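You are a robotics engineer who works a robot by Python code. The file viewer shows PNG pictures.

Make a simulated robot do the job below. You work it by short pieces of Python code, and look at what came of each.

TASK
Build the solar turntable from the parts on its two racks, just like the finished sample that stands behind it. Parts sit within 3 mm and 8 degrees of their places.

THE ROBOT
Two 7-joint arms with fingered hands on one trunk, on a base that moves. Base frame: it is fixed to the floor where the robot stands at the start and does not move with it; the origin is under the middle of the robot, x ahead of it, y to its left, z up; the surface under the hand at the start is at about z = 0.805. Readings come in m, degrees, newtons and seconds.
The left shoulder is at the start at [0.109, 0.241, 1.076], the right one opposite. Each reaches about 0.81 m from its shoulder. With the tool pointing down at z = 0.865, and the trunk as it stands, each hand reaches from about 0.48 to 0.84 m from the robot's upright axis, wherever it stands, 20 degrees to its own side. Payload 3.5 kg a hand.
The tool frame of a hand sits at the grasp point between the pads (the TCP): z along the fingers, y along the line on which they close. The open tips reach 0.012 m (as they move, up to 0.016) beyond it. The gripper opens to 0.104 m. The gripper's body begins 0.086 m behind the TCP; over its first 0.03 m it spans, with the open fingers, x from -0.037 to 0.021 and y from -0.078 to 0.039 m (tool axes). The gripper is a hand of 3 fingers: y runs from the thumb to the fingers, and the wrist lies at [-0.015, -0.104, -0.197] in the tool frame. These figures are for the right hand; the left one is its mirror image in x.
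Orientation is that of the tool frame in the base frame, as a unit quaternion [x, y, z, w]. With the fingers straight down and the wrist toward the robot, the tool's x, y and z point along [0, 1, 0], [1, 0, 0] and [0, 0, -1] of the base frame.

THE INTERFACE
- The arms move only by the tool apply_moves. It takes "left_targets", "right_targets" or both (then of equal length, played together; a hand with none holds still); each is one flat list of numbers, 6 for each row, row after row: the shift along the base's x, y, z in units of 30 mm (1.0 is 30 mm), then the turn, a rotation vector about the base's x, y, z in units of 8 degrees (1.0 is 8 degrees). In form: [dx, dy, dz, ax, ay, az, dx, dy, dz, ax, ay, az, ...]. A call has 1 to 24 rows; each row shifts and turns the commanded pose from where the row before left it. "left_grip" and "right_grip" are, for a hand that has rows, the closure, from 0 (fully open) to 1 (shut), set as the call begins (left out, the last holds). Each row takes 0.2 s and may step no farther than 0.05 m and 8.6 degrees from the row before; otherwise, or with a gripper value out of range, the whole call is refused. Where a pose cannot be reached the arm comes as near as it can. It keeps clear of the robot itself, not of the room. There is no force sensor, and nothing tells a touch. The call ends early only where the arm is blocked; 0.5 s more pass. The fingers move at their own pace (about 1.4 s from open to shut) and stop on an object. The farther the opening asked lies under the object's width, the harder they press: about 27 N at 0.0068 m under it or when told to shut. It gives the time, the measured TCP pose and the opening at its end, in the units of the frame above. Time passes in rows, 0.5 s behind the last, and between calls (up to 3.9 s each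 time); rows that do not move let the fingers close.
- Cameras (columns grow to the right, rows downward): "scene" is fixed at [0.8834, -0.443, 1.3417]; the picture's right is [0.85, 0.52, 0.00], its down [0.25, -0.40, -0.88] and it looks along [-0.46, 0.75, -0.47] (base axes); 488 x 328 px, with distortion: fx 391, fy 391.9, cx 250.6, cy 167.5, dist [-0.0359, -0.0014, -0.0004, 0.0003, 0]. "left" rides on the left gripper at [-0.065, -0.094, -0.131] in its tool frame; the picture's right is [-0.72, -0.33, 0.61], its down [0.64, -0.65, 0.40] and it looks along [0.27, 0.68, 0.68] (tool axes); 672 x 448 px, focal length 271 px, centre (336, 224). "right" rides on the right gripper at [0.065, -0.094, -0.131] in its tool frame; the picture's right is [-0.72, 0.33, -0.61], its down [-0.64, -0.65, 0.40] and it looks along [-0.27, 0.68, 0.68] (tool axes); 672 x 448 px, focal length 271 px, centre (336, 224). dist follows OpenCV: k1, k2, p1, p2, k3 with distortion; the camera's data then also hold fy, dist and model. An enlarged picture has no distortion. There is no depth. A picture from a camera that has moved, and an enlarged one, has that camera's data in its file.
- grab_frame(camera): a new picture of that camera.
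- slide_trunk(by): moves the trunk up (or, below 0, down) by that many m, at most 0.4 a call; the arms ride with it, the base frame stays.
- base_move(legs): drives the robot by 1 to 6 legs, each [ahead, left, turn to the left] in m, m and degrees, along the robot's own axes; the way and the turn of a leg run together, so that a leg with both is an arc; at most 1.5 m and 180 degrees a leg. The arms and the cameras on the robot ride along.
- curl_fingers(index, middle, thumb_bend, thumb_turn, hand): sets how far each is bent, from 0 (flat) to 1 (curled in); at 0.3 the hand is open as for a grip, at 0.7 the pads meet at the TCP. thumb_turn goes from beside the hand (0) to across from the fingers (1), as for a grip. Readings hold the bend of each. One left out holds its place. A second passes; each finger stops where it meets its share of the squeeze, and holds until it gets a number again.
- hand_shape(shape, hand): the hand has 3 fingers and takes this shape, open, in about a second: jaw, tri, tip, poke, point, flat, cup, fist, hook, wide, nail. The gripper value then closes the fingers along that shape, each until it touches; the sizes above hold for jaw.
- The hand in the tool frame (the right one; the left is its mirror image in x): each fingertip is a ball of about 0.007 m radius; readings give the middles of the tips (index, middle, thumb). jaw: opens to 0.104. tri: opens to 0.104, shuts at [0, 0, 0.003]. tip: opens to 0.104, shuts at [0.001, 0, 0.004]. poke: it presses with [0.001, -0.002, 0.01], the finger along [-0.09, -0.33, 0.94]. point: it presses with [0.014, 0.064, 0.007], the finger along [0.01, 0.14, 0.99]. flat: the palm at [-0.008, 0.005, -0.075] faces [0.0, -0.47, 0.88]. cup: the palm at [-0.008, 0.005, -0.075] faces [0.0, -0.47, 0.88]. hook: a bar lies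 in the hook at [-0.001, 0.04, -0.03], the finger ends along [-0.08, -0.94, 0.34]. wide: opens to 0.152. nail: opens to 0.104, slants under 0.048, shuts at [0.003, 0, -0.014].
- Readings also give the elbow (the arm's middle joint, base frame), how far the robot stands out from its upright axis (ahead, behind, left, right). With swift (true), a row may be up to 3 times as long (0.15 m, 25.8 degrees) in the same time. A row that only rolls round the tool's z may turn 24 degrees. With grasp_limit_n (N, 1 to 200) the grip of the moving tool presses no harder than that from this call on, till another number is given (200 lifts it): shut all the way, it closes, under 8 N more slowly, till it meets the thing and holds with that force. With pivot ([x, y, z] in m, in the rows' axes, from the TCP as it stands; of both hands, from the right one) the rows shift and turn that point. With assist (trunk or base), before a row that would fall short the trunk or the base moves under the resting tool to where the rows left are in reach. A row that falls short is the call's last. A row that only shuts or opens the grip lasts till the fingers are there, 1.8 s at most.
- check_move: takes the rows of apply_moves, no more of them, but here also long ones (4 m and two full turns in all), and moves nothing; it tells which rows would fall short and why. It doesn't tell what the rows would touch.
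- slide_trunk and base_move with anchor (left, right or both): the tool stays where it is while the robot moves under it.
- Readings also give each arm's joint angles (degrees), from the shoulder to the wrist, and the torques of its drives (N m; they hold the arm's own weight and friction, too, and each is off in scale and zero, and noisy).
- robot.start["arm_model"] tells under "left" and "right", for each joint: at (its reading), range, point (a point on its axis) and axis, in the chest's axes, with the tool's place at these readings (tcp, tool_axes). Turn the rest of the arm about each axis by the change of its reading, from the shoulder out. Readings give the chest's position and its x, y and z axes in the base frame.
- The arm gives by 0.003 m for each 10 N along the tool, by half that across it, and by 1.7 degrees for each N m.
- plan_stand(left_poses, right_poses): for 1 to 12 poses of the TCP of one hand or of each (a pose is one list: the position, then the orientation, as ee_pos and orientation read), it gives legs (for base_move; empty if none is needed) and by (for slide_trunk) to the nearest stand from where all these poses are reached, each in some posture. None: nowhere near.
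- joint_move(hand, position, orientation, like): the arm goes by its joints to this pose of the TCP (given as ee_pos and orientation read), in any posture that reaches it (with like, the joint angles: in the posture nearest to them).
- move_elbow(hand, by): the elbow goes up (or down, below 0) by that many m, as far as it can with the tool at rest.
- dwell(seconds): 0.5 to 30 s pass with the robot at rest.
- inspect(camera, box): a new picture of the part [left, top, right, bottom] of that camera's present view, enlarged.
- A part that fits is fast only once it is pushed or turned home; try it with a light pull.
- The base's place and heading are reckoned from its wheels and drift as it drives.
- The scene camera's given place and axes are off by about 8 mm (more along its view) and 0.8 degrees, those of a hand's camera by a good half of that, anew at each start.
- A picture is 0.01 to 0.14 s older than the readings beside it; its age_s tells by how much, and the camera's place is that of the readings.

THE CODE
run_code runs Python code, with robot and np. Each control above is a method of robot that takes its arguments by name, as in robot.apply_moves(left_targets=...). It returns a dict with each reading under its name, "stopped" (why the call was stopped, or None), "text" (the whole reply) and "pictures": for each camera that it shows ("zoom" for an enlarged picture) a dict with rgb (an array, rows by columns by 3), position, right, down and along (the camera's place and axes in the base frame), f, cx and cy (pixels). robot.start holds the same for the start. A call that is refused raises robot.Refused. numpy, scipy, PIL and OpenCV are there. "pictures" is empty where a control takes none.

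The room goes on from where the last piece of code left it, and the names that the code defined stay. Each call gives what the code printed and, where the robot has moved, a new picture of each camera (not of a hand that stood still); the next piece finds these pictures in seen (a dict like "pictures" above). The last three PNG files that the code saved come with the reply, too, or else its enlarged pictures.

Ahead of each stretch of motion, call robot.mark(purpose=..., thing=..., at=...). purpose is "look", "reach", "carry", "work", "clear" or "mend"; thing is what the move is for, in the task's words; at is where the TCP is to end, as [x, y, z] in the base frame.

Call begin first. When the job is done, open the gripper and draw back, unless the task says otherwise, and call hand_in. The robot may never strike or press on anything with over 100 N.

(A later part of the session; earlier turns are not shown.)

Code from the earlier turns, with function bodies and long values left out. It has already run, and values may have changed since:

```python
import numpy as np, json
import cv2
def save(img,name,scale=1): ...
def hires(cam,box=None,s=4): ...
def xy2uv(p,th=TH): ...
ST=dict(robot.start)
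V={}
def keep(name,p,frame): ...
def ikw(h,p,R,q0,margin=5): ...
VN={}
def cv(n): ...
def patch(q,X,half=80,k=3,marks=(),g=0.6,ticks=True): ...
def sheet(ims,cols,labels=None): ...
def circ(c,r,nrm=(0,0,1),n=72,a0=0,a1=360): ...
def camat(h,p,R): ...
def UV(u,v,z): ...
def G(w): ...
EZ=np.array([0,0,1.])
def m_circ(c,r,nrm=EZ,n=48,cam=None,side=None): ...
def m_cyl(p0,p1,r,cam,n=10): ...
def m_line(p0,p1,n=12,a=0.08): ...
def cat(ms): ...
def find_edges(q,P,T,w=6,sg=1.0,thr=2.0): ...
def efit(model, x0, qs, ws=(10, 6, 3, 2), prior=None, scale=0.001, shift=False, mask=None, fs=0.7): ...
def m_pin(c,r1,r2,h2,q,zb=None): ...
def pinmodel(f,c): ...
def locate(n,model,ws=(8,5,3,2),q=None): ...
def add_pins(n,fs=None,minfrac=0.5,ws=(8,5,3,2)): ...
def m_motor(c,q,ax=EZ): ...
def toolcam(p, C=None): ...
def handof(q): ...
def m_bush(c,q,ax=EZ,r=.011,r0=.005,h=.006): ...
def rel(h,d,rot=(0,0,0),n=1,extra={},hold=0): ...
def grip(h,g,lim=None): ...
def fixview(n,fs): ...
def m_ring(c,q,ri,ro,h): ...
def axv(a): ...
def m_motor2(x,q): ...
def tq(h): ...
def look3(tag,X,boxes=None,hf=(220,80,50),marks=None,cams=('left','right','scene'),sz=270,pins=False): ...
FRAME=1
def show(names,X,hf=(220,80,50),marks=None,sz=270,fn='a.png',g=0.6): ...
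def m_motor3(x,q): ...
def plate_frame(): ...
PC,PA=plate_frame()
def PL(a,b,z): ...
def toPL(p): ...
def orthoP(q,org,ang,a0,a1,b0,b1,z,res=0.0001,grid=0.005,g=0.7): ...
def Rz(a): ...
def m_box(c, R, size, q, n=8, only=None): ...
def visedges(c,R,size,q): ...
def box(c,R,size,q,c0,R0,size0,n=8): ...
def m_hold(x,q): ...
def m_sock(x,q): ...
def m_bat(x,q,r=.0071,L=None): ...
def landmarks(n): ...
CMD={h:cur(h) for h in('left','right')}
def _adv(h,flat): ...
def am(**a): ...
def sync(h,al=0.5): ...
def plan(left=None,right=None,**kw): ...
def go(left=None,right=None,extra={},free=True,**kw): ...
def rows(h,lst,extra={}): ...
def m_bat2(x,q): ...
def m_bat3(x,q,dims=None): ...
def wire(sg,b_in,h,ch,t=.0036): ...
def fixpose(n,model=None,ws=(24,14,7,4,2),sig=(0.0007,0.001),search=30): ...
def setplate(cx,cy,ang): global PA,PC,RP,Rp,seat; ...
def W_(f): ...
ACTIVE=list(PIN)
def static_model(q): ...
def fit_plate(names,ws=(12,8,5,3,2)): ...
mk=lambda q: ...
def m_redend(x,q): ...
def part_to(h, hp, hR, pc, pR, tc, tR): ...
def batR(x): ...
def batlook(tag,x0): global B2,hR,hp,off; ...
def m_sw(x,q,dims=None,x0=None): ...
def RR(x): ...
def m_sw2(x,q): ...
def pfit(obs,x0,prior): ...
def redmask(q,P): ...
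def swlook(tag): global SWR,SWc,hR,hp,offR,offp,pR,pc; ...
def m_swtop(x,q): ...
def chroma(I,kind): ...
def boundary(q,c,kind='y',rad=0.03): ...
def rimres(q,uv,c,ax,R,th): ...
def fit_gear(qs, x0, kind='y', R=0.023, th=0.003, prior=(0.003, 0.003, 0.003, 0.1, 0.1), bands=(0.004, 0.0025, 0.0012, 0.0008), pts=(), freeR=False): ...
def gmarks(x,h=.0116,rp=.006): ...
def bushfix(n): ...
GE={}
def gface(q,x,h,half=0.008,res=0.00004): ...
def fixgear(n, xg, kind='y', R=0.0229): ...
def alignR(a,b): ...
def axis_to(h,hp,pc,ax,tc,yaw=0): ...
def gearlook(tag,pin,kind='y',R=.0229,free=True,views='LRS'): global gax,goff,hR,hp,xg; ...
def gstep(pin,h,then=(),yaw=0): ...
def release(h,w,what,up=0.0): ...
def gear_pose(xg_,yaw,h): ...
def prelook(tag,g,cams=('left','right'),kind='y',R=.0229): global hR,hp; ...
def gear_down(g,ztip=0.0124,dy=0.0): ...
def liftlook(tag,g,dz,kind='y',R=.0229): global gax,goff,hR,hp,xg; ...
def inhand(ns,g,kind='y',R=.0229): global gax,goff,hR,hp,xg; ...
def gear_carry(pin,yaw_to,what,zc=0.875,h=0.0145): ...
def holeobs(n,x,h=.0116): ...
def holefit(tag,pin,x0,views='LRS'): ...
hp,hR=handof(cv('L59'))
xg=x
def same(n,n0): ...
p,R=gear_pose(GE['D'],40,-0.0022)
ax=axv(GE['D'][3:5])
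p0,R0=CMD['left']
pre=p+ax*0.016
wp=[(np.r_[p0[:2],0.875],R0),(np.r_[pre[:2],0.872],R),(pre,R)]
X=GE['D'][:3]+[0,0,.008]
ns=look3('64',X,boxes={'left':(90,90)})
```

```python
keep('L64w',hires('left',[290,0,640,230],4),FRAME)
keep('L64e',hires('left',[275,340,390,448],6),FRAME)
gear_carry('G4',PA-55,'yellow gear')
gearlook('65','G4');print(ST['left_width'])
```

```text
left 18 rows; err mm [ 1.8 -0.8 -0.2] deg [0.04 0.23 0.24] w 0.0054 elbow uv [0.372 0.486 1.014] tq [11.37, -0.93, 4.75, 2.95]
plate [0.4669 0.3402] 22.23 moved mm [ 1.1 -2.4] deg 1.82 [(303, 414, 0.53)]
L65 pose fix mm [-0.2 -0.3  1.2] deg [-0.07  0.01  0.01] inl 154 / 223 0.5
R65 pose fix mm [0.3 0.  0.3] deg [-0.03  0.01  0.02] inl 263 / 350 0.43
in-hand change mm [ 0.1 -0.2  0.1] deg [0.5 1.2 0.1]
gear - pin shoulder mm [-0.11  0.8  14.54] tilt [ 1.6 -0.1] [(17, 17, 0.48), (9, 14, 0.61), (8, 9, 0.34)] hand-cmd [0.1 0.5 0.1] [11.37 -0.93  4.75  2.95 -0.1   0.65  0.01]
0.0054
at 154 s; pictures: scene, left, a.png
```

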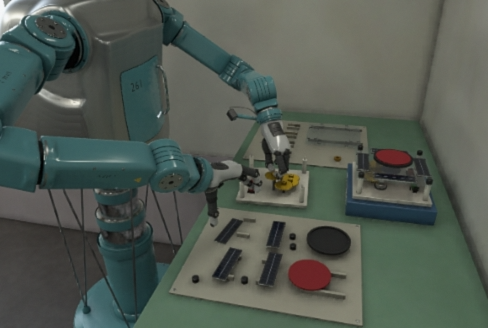

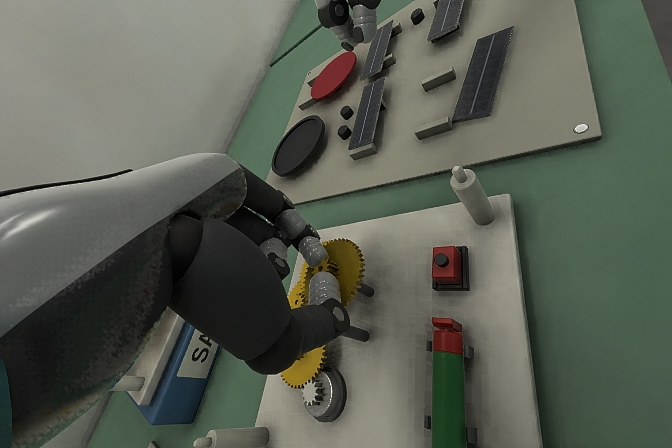

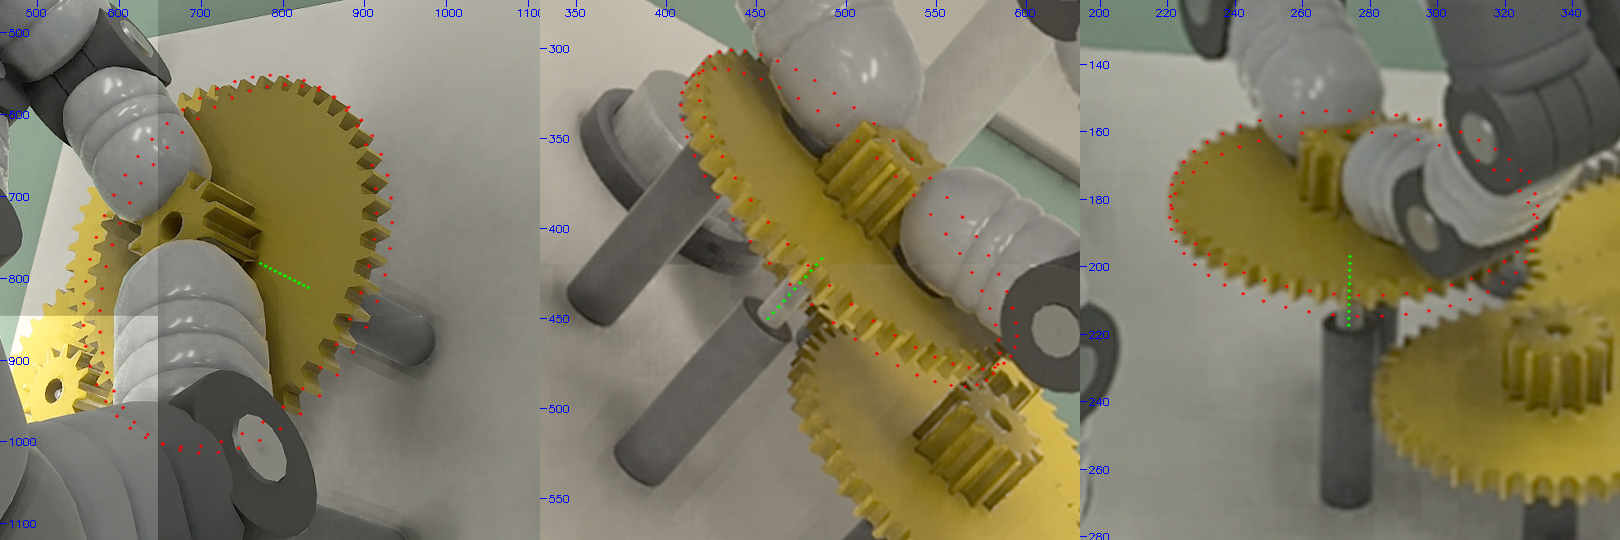

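```python
def gcost(x,ns,kind='y'):
    x_,st=fit_gear([cv(n) for n in ns],x[:5],kind,bands=(.0015,.001,.0007),prior=(.002,.002,.002,.05,.05));return x_,st
ns=['L65','R65','S65'];res=[]
for sx in (-.04,-.02,0,.02):
    for sy in (-.02,0,.02):
        x0=xg.copy();x0[3:5]=sx,sy;x_,st=gcost(x0,ns);res.append((sum(s[0] for s in st),x_,st))
        print(sx,sy,((x_[:3]-W_('G4'))*1000).round(2),np.degrees(x_[3:5]).round(1),st)
res.sort(key=lambda r:-r[0]);xb=res[0][1]
show(ns,W_('G4')+[0,0,.016],hf=(230,120,65),marks=lambda q:gmarks(xb))
```

```text
-0.04 -0.02 [ 0.    0.89 14.48] [ 1.7 -0.3] [(16, 17, 0.55), (9, 13, 0.59), (9, 10, 0.58)]
-0.04 0 [-0.03  0.96 14.83] [ 0.9 -0.8] [(16, 18, 0.44), (9, 10, 0.74), (9, 12, 0.41)]
-0.04 0.02 [ 0.05  0.93 15.28] [-0.6 -0.9] [(15, 18, 0.51), (7, 10, 0.51), (11, 11, 0.54)]
-0.02 -0.02 [ 0.04  0.9  14.52] [ 1.5 -0.4] [(16, 16, 0.48), (10, 14, 0.59), (8, 8, 0.64)]
-0.02 0 [ 0.06  0.89 14.48] [ 1.5 -0.4] [(16, 16, 0.48), (10, 14, 0.54), (8, 8, 0.66)]
-0.02 0.02 [ 0.05  0.93 15.27] [-0.6 -0.9] [(15, 18, 0.51), (7, 10, 0.52), (11, 11, 0.54)]
0 -0.02 [ 0.04  0.9  14.52] [ 1.5 -0.4] [(16, 16, 0.48), (10, 14, 0.59), (8, 8, 0.64)]
0 0 [ 0.04  0.9  14.51] [ 1.5 -0.4] [(16, 16, 0.49), (10, 14, 0.59), (8, 8, 0.64)]
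0 0.02 [-0.02  0.87 14.42] [ 1.9 -0.1] [(17, 17, 0.64), (10, 14, 0.55), (9, 10, 0.56)]
0.02 -0.02 [ 0.04  0.9  14.51] [ 1.5 -0.4] [(16, 16, 0.49), (10, 14, 0.58), (8, 8, 0.64)]
0.02 0 [ 0.    0.88 14.46] [ 1.8 -0.3] [(16, 17, 0.57), (10, 14, 0.56), (7, 8, 0.32)]
0.02 0.02 [ 0.06  0.89 14.48] [ 1.5 -0.4] [(16, 16, 0.49), (10, 14, 0.55), (8, 8, 0.66)]
at 154 s; pictures: a.png
```

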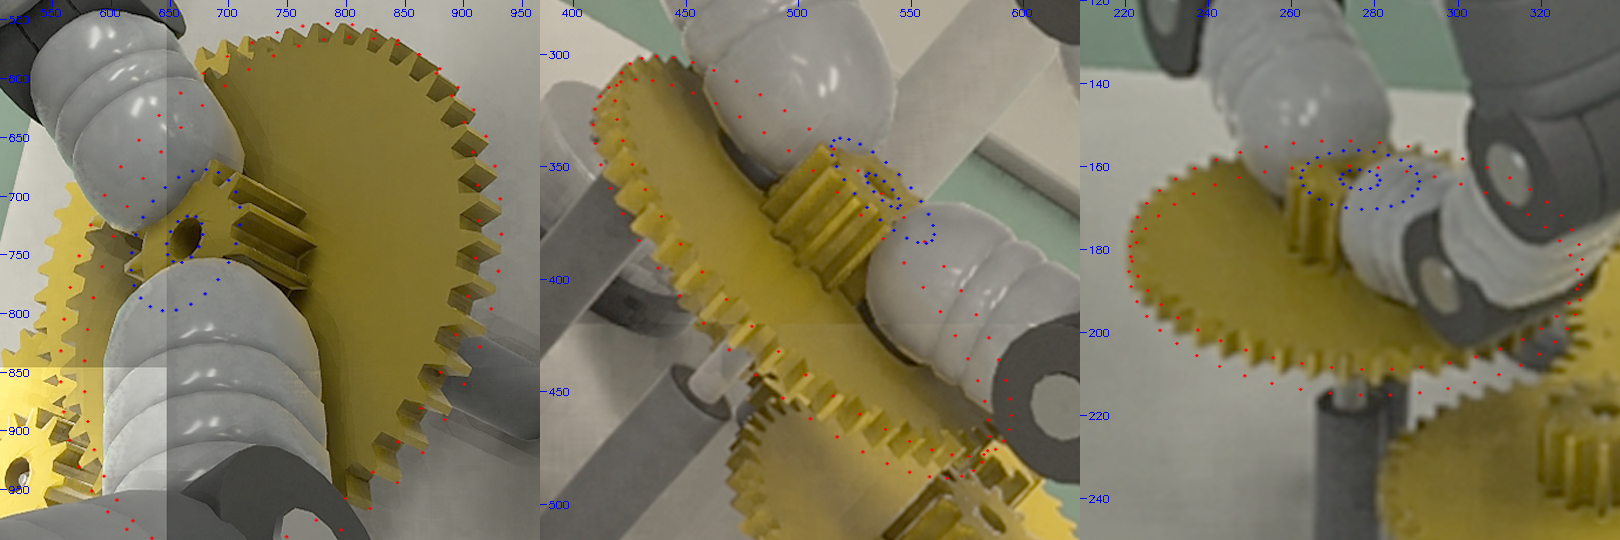

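```python
x=np.r_[W_('G4')+[.00003,.00092,.0151],np.radians([-0.2,-0.7])];goff=hR.T@(x[:3]-hp);gax=hR.T@axv(x[3:5])
rows('left',[(0,-0.0009,-.002,-.5,0,0),(0,0,-.0015),(0,0,-.001),(0,0,-.0007)])
gearlook('66','G4')
```

```text
plate [0.4669 0.3402] 22.23 moved mm [ 1.1 -2.4] deg 1.82 [(298, 414, 0.57)]
L66 pose fix mm [ 0.6  1.2 -0.6] deg [0.01 0.01 0.13] inl 110 / 195 0.53
R66 pose fix mm [0.4 0.1 0.4] deg [-0.06  0.    0.01] inl 239 / 330 0.42
in-hand change mm [ 0.1 -0.1  0.6] deg [0.5 1.3 0.1]
gear - pin shoulder mm [-0.26  0.1   8.38] tilt [ 0.8 -0.6] [(17, 20, 0.75), (11, 14, 0.75), (11, 13, 0.38)] hand-cmd [-0.2  0.4 -0.8] [10.58 -0.82  3.49  3.32  0.13  0.14  0.09]
at 155 s; pictures: scene, left, a.png
```

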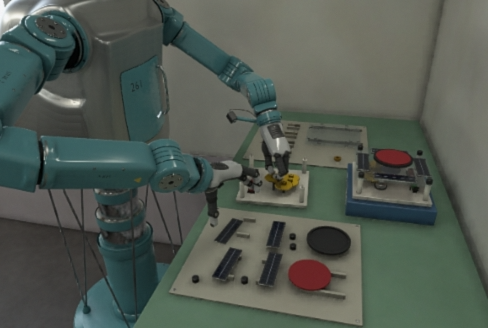

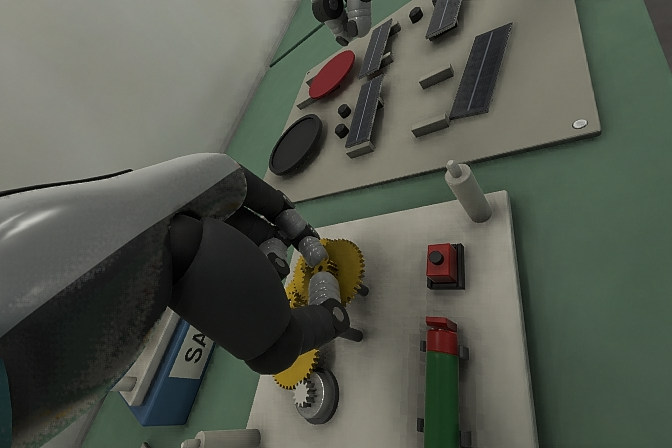

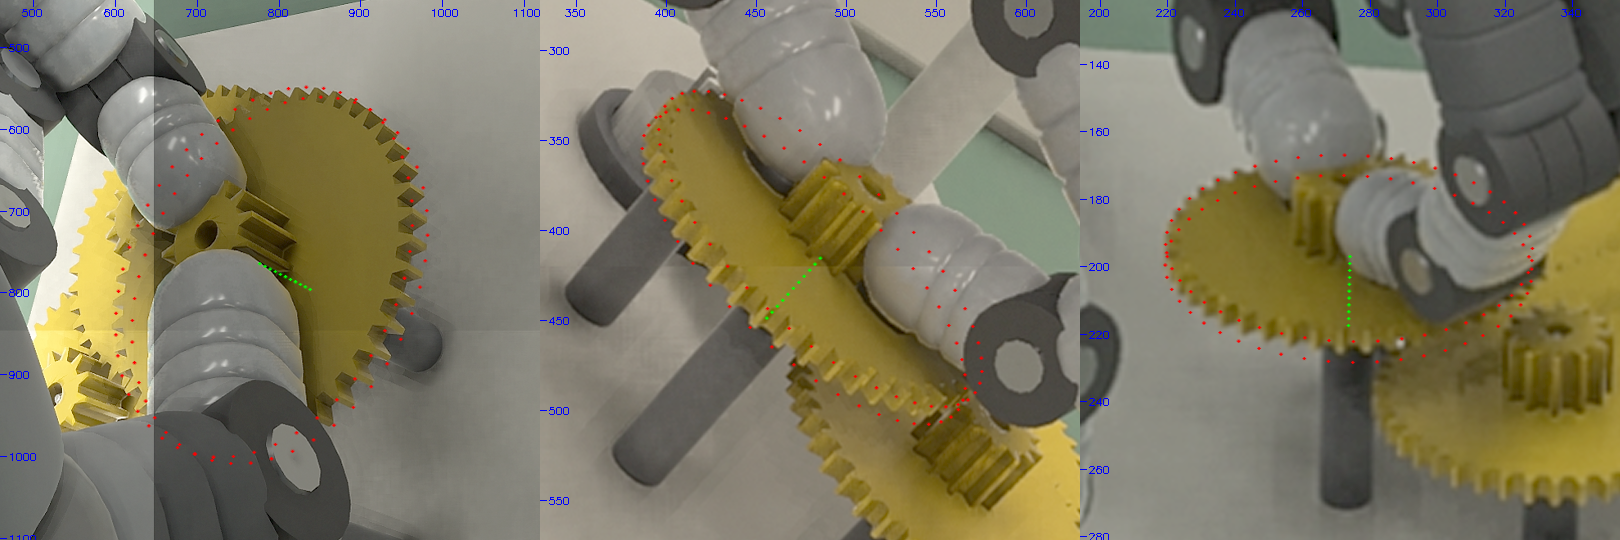

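```python
rows('left',[(0.0001,0,-.0015,0,.7,0),(0,0,-.002),(0,0,-.002)])
gearlook('67','G4')
```

```text
plate [0.4669 0.3403] 22.23 moved mm [ 1.1 -2.3] deg 1.82 [(297, 414, 0.55)]
L67 pose fix mm [ 0.2 -1.6 -0.2] deg [0.18 0.14 0.08] inl 111 / 188 0.56
R67 pose fix mm [0.3 0.1 0.3] deg [-0.01  0.01  0.01] inl 221 / 326 0.42
in-hand change mm [ 1.1  0.1 -0.2] deg [-3.9 -1.   0.1]
gear - pin shoulder mm [0.11 0.36 3.76] tilt [-1.3 -3.8] [(14, 17, 0.37), (13, 15, 0.8), (15, 16, 0.64)] hand-cmd [-0.7 -0.1 -0.1] [ 9.71 -0.19  3.06  3.14  0.49  0.03 -0.01]
at 156 s; pictures: scene, left, a.png
```

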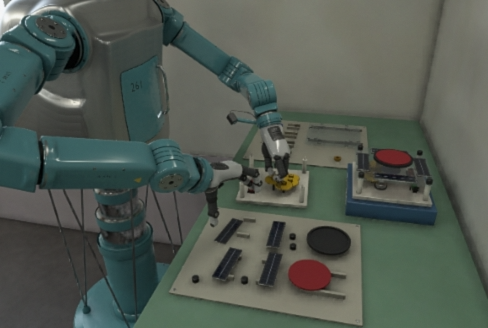

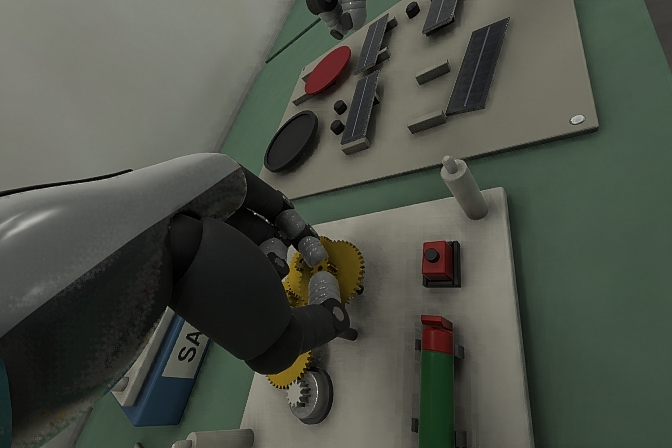

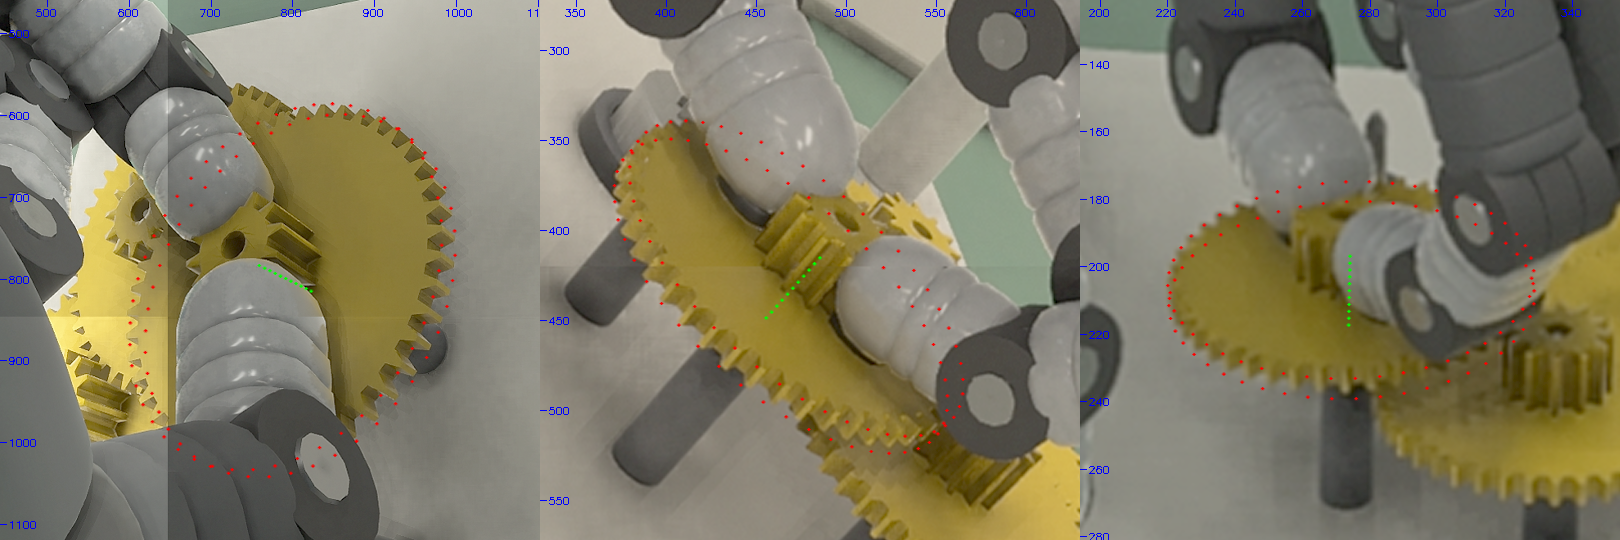

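```python
def cmpv(names,cen=(0,45),half=260,fn='a.png'):
    ims=[]
    for n in names:
        p=V[n];uv=np.array([p['cx'],p['cy']])+np.array(cen)*p['f']/271.2
        ims.append(patch(cv(n),uv,half,260/half,ticks=False))
    g=[cv2.cvtColor(i,cv2.COLOR_RGB2GRAY) for i in ims]
    ov=np.stack([g[-2],g[-1],g[-1]],2)
    save(cv2.resize(sheet(ims+[ov],4),None,fx=.9,fy=.9),fn)
cmpv(['L65','L66','L67'])
X=W_('G4')+[0,0,.006]
save(sheet([patch(cv('R67'),X+[.01,0,0],130,3,g=.6),patch(cv('S67'),X+[.01,0,0],78,5,g=.6)],2),'b.png')
```

```text
at 156 s; pictures: a.png, b.png
```

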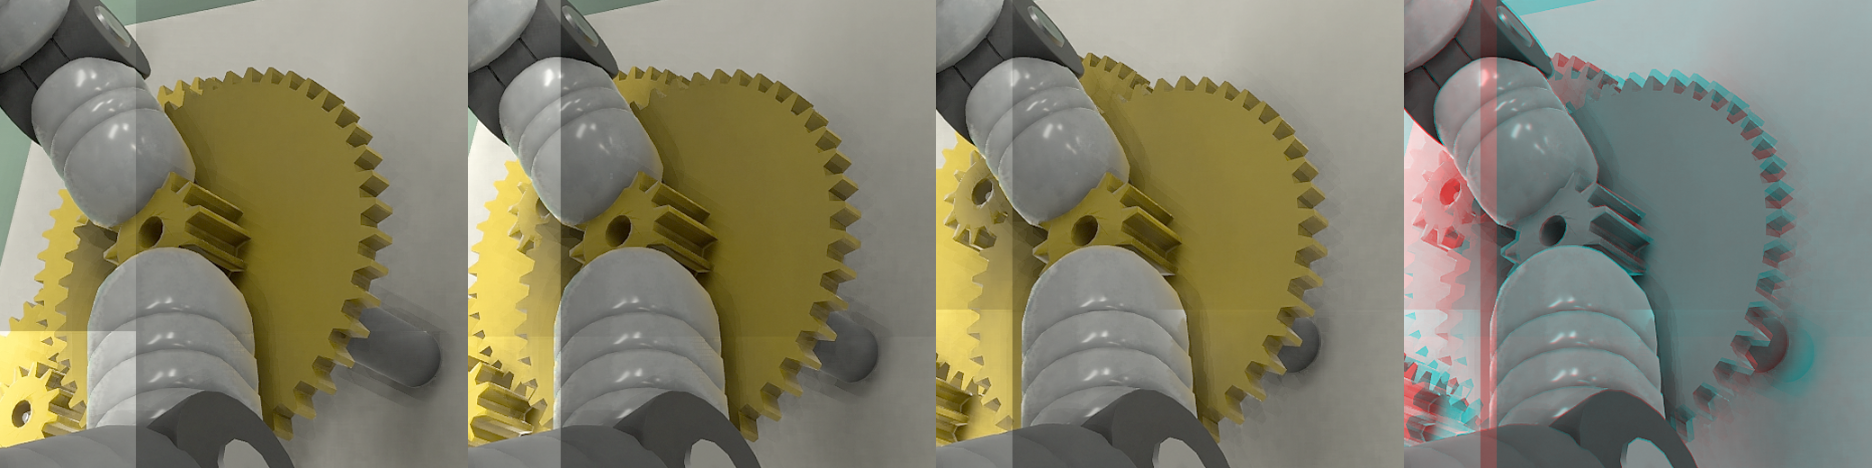

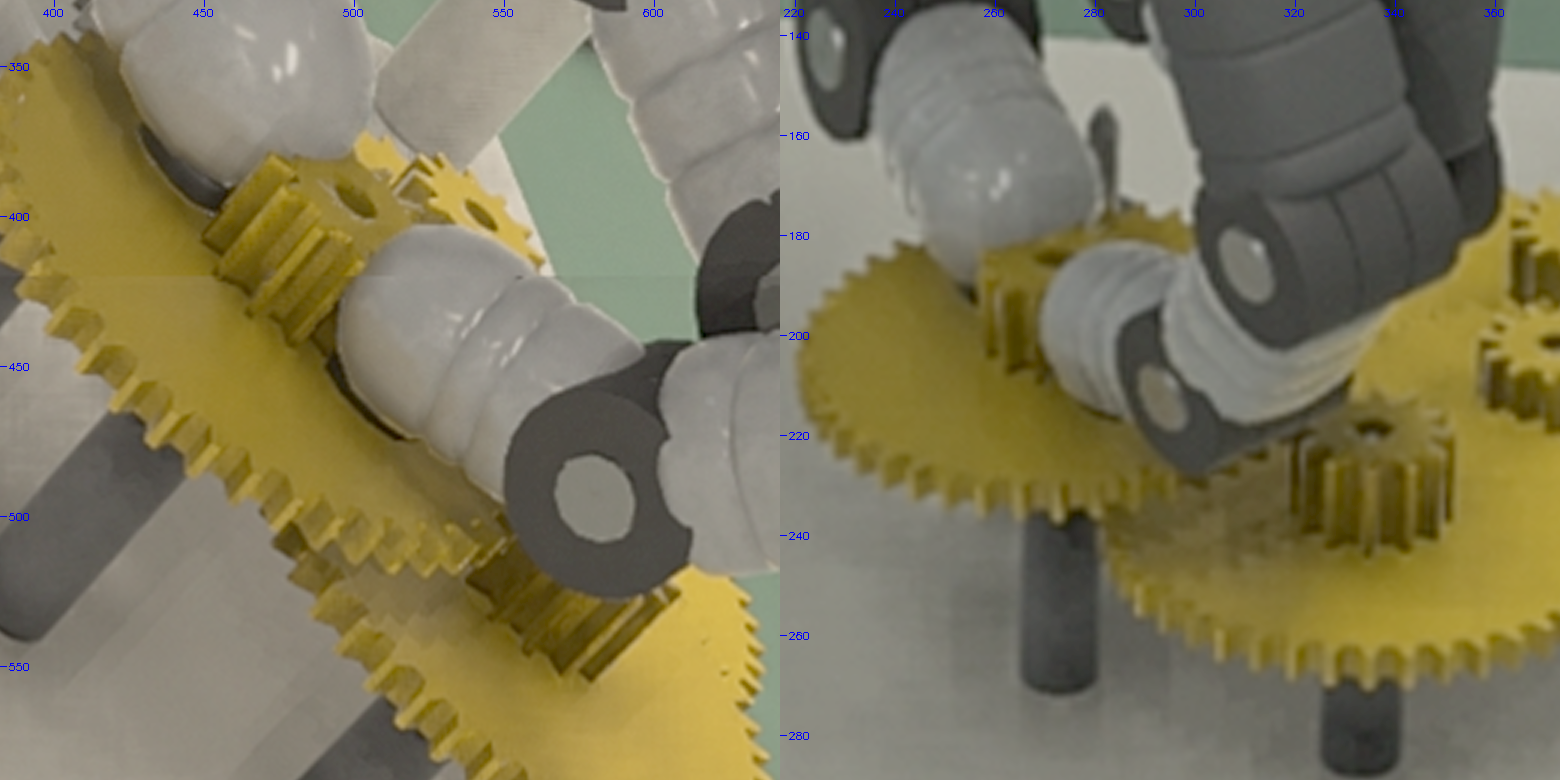

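```python
robot.mark(purpose="work", thing="yellow gear", at=[float(x) for x in CMD['left'][0]-np.array([0,0,0.004])])
rows('left',[(0,0,-.0013),(0,0,-.0012)])
gearlook('68','G4')
cmpv(['L66','L67','L68'],fn='b.png')
```

```text
plate [0.4669 0.3402] 22.22 moved mm [ 1.1 -2.4] deg 1.81 [(308, 414, 0.54)]
L68 pose fix mm [ 0.4 -0.3  0.8] deg [0.06 0.24 0.01] inl 109 / 181 0.51
R68 pose fix mm [0.3 0.1 0.2] deg [-0.01  0.01 -0.  ] inl 220 / 340 0.41
in-hand change mm [-0.3  0.1 -0.4] deg [ 1.  -0.8 -0.1]
gear - pin shoulder mm [0.13 0.39 1.18] tilt [-1.4 -2.4] [(14, 16, 0.4), (12, 16, 0.77), (13, 13, 0.8)] hand-cmd [-0.6  0.2 -0.6] [ 9.85 -1.79  3.28  3.47  0.54  0.26  0.03]
at 156 s; pictures: scene, a.png, b.png
```

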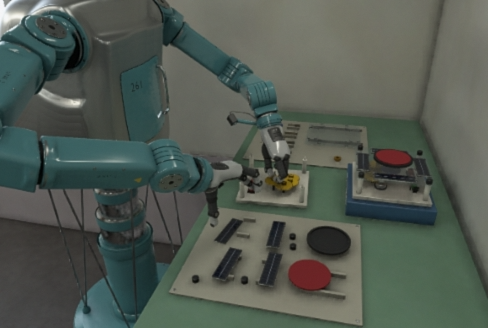

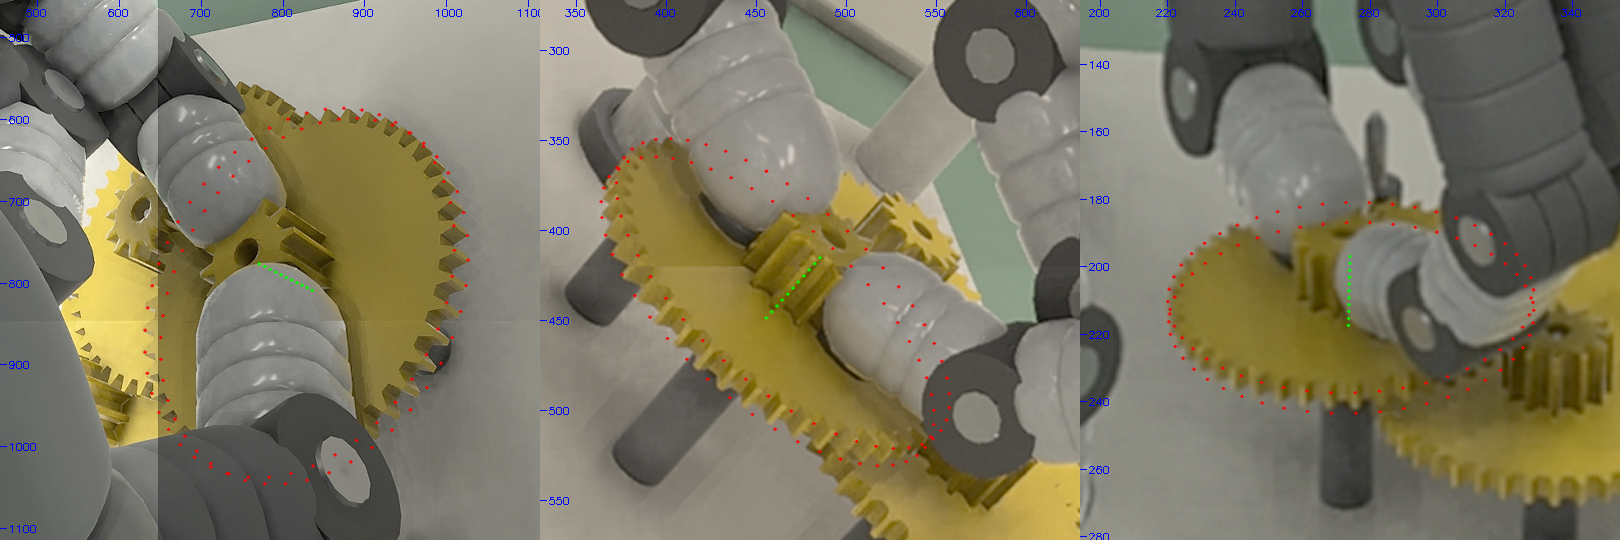

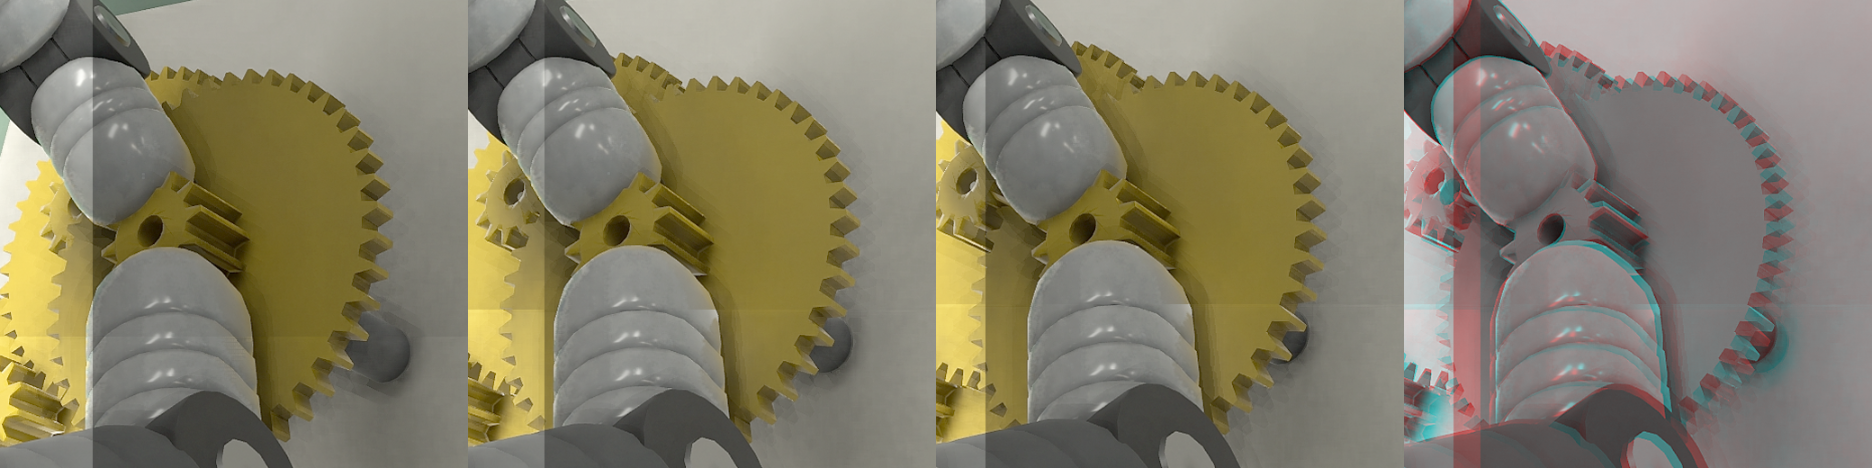

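```python
rows('left',[(0,0,-.0015),(0,0,-.0012),(0,0,-.001)])
gearlook('69','G4')
```

```text
plate [0.4669 0.3402] 22.22 moved mm [ 1.  -2.4] deg 1.82 [(306, 414, 0.52)]
L69 pose fix mm [-0.1 -1.3 -0.7] deg [ 0.1  -0.01 -0.  ] inl 98 / 180 0.54
R69 pose fix mm [0.2 0.1 0.2] deg [-0.01  0.01 -0.  ] inl 238 / 339 0.44
in-hand change mm [-0.2  0.2 -0.4] deg [ 1.6  0.  -0.1]
gear - pin shoulder mm [ 0.12  0.09 -0.12] tilt [-0.6 -0.8] [(15, 15, 0.64), (14, 16, 0.76), (14, 14, 0.67)] hand-cmd [-0.7  0.2  1.5] [ 8.77 -1.6   2.84  2.84  0.4   0.15  0.04]
at 157 s; pictures: scene, a.png
```

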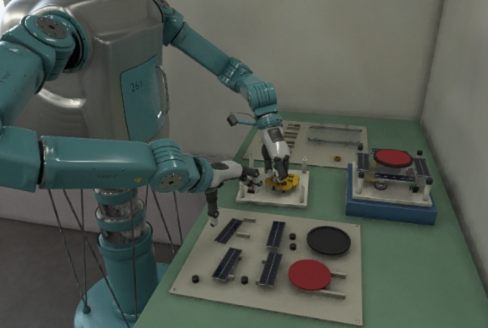

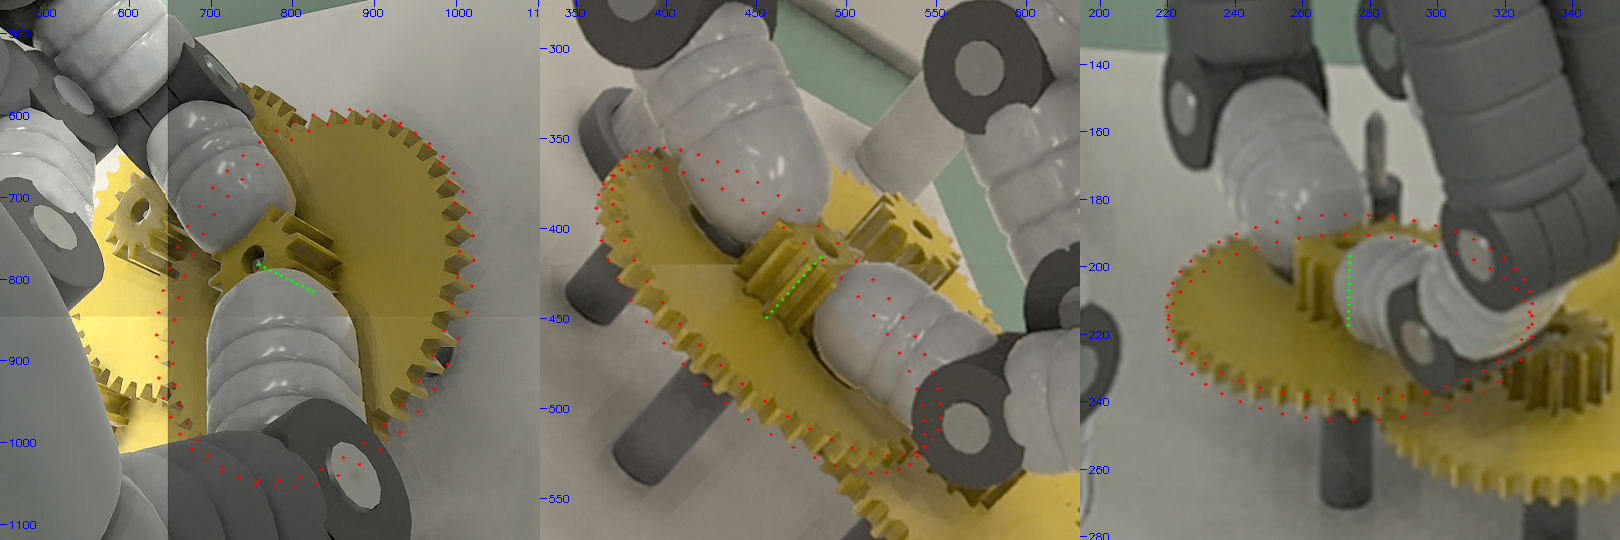

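```python
VN['L64e']=np.zeros(6)
E=GE['E'];ns=['L63e','L64e','S63w']
x_,st=fit_gear([cv(n) for n in ns],E[:5],'b',.0225,freeR=True);print(x_,st)
mk=lambda q:[(circ(x_[:3],x_[5],EZ,48),(255,0,0)),(circ(x_[:3]+EZ*.003,x_[5],EZ,48),(255,0,0)),(circ(x_[:3]+EZ*.003,.005,EZ,24),(255,255,0)),(circ(x_[:3]+EZ*.027,.005,EZ,24),(255,255,0)),(circ(x_[:3]+EZ*.03,.004,EZ,24),(0,255,0))]
show(ns,x_[:3]+[0,0,.012],hf=(300,300,55),marks=mk)
```

```text
[ 0.2681  0.7198  0.804  -0.0063  0.0354  0.0227] [(13, 21, 0.54), (10, 14, 0.49), (28, 28, 0.34)]
at 157 s; pictures: a.png
```

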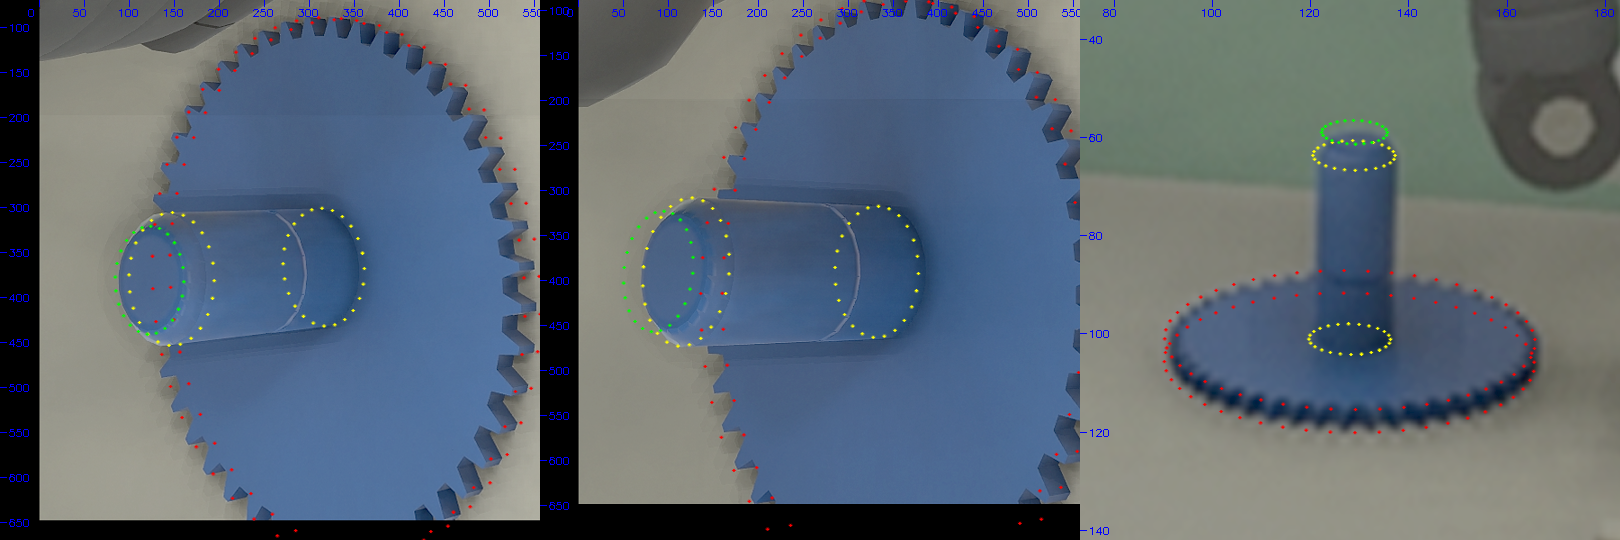

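```python
GE['E']=np.r_[0.2684,0.7202,0.804,0,0,.0227]
p,R=gear_pose(GE['E'],45,0.0045);q,e,el=ikw('left',p,R,np.array([16,63,-27,107,28,-60,58.]));print(q.round(0),round(e,5),xy2uv(el).round(3))
release('left',0.022,'yellow gear',up=0.0015);ACTIVE.remove('G4')
p0,R0=CMD['left'];pre=p+EZ*0.018
wp=[(np.r_[p0[:2],0.877],R0),(np.r_[pre[:2],0.872],R),(pre,R)]
robot.mark(purpose="reach", thing="blue gear", at=[float(x) for x in p])
go(wp,acc=0.01,vend=0.005,blend=0.025)
X=GE['E'][:3]+[0,0,.012];ns=look3('70',X,boxes={'left':(90,90)},cams=('left','right','scene'))
keep('S70p',hires('scene',[228,145,320,212],6),1)
x_,st=fit_gear([cv(n) for n in ns],GE['E'][:5],'b',.0227,prior=(.003,.003,.0005,.005,.005));print(x_,st)
bm=lambda x:[(circ(x[:3],.0227,axv(x[3:5]),48),(255,0,0)),(circ(x[:3]+axv(x[3:5])*.003,.0227,axv(x[3:5]),48),(255,0,0)),(circ(x[:3]+axv(x[3:5])*.003,.005,axv(x[3:5]),24),(255,255,0)),(circ(x[:3]+axv(x[3:5])*.029,.0035,axv(x[3:5]),24),(0,255,0))]
show(ns,X,hf=(330,110,70),marks=lambda q:bm(x_))
```

```text
[ -1.  73. -21. 118.  23. -59.  75.] 0.0 [0.155 0.69  1.098]
left 18 rows; err mm [ 0.6 -0.9 -1.5] deg [ 0.12 -0.3  -0.03] w 0.0224 elbow uv [0.179 0.701 1.147] tq [5.32, 9.65, 4.59, 1.34]
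[ 0.2677  0.7189  0.804  -0.0032  0.0103  0.0227] [(23, 23, 0.53), (14, 16, 0.59), (8, 8, 0.45)]
at 162 s; pictures: scene, left, a.png
```

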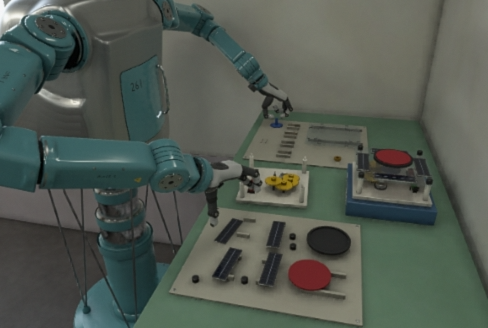

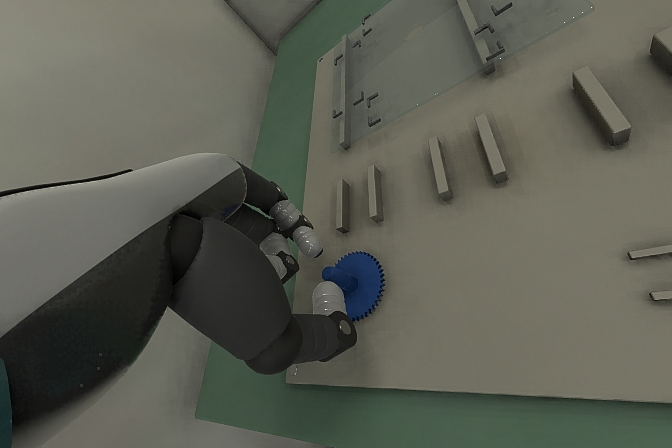

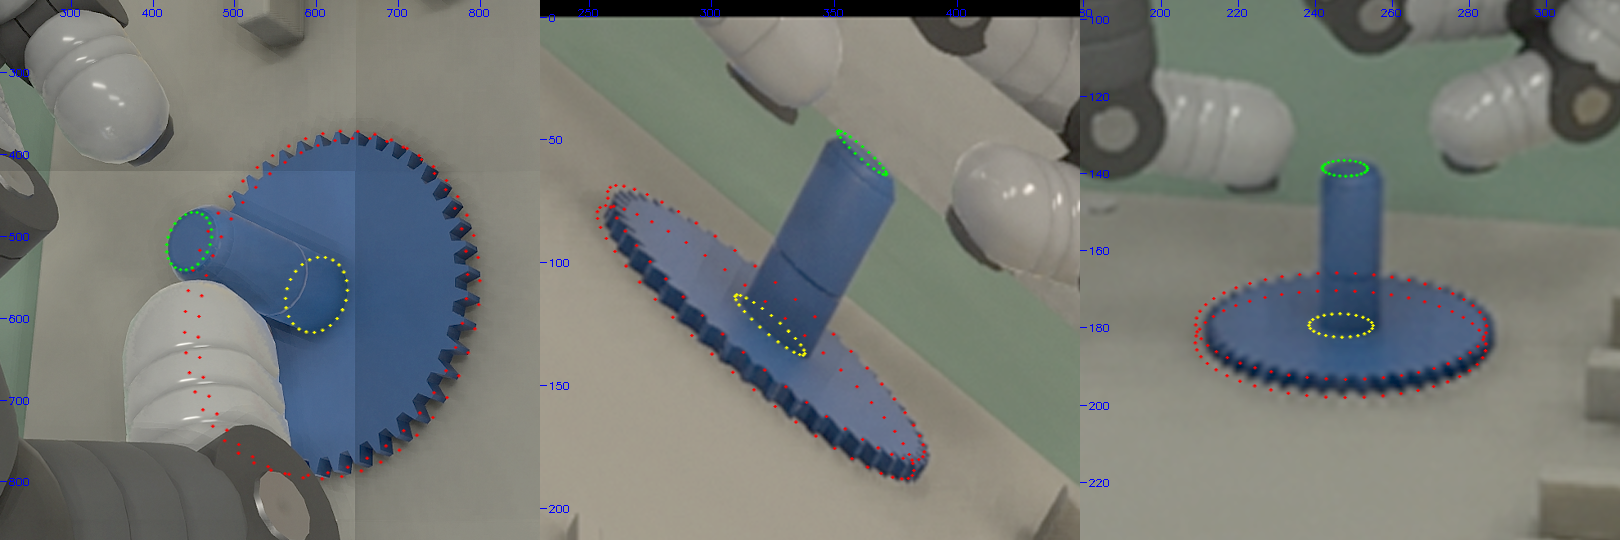

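```python
keep('L70w',hires('left',[300,0,620,170],4),FRAME)
x_,st=fit_gear([cv(n) for n in ('R70','S70','S63w')],GE['E'][:5],'b',.0227,prior=(.003,.003,.0003,.002,.002));print(x_,st);GE['E']=x_
fixgear('L70',GE['E'],'b',.0227);VN['L70w']=VN['L70'].copy();hp,hR=handof(cv('L70'));print('hand-cmd',((hp-CMD['left'][0])*1000).round(1))
w=gear_down('E',ztip=0.019,dy=0.001);print((w[0]-CMD['left'][0])*1000)
go([w],acc=.004,vend=.002,free=False)
rows('left',[(0,0,0),(0,0,0),(0,0,0),(0,0,0)],extra=dict(left_grip=1.0,grasp_limit_n=8))
ns=look3('71',X,boxes={'left':(90,90)});inhand(ns,'E','b',.0227);print(ST['left_width'],ST['left_fingertips'])
show(ns,X,hf=(330,110,70),marks=lambda q:bm(xg))
```

```text
[ 0.268   0.721   0.8035 -0.0044  0.027   0.0227] [(29, 29, 0.55), (27, 27, 0.35), (31, 31, 0.47)]
L70 gear fix mm [0.2 1.7 0.1] [(23, 23, 0.24)]
hand-cmd [-0.8  1.2 -1.4]
[  0.3655   1.2635 -16.4577]
left 4 rows; err mm [0.1 0.2 0.4] deg [-0.39  0.19 -0.18] w 0.0224 elbow uv [0.177 0.698 1.135] tq [5.14, 9.36, 4.52, 1.3]
[0.2688 0.7195 0.8043 0.0036 0.0097 0.0227] [(20, 20, 0.31), (21, 21, 0.56), (19, 19, 0.57)]
in hand [-0.0044 -0.0018  0.0051] [ 0.0023  0.0111 -0.9999] hand-cmd [-1.4  0.4 -0. ]
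0.0047 [[-0.0036, 0.0078, -0.0142], [0.0084, -0.0034, -0.0561], [-0.0025, -0.013, -0.0154]]
at 165 s; pictures: scene, left, a.png
```

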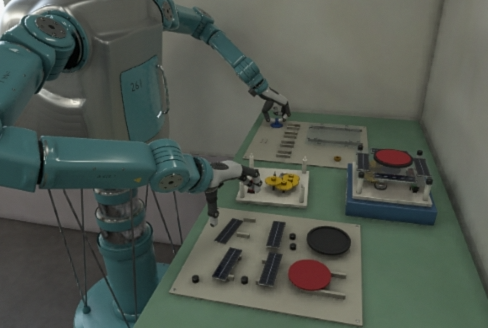

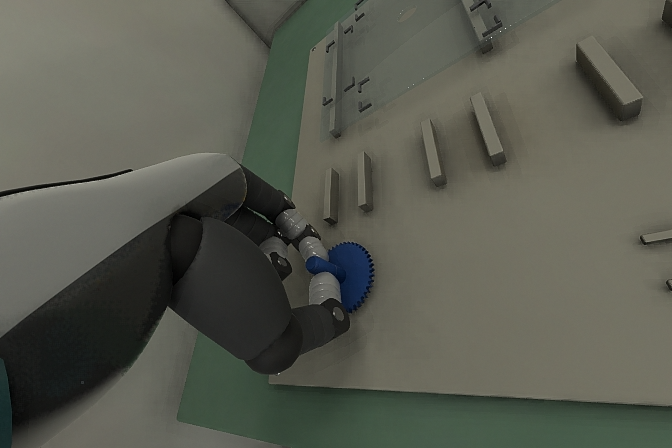

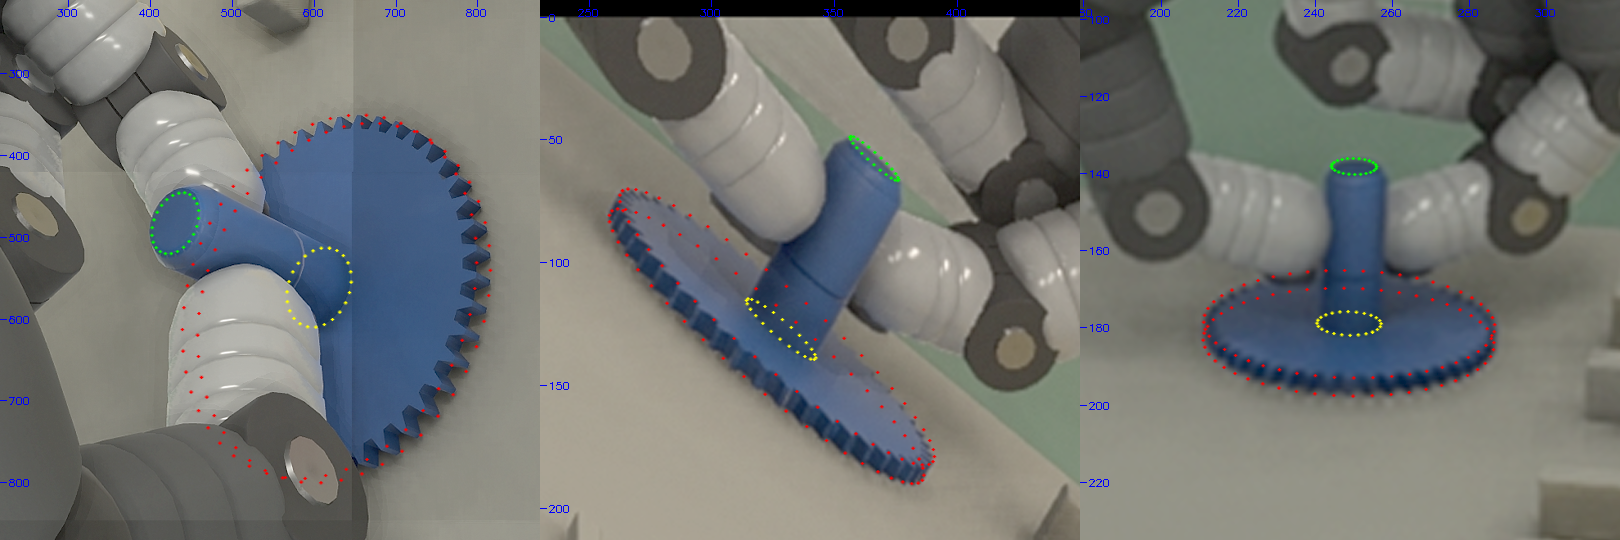

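```python
gear_carry('G5',PA-20,'blue gear',zc=0.883)
gearlook('72','G5','b',.0227);print(ST['left_width'])
show(['L72','R72','S72'],W_('G5')+[0,0,.018],hf=(300,150,80),marks=lambda q:bm(xg)+[(np.array([W_('G5')+[0,0,z] for z in np.arange(0,.011,.001)]),(0,255,0))])
```

```text
left 18 rows; err mm [ 1.7  0.9 -0.5] deg [-0.15  0.31  0.37] w 0.0051 elbow uv [0.361 0.474 1.   ] tq [10.86, -0.84, 4.26, 3.58]
plate [0.4669 0.3401] 22.21 moved mm [ 1.1 -2.5] deg 1.8 [(259, 348, 0.53)]
L72 pose fix mm [ 0.5  0.1 -0. ] deg [-0.   -0.02  0.05] inl 101 / 118 0.38
R72 pose fix mm [ 0.3 -0.1  0.5] deg [-0.06  0.   -0.01] inl 232 / 321 0.42
in-hand change mm [0.2 0.1 0.4] deg [0.4 0.6 0. ]
gear - pin shoulder mm [ 0.08  0.47 14.61] tilt [0.9 0.6] [(18, 20, 0.5), (20, 25, 0.5), (14, 15, 0.78)] hand-cmd [0.1 0.2 0.5] [10.86 -0.84  4.26  3.58 -0.48  0.43  0.07]
0.0051
at 169 s; pictures: scene, left, a.png
```

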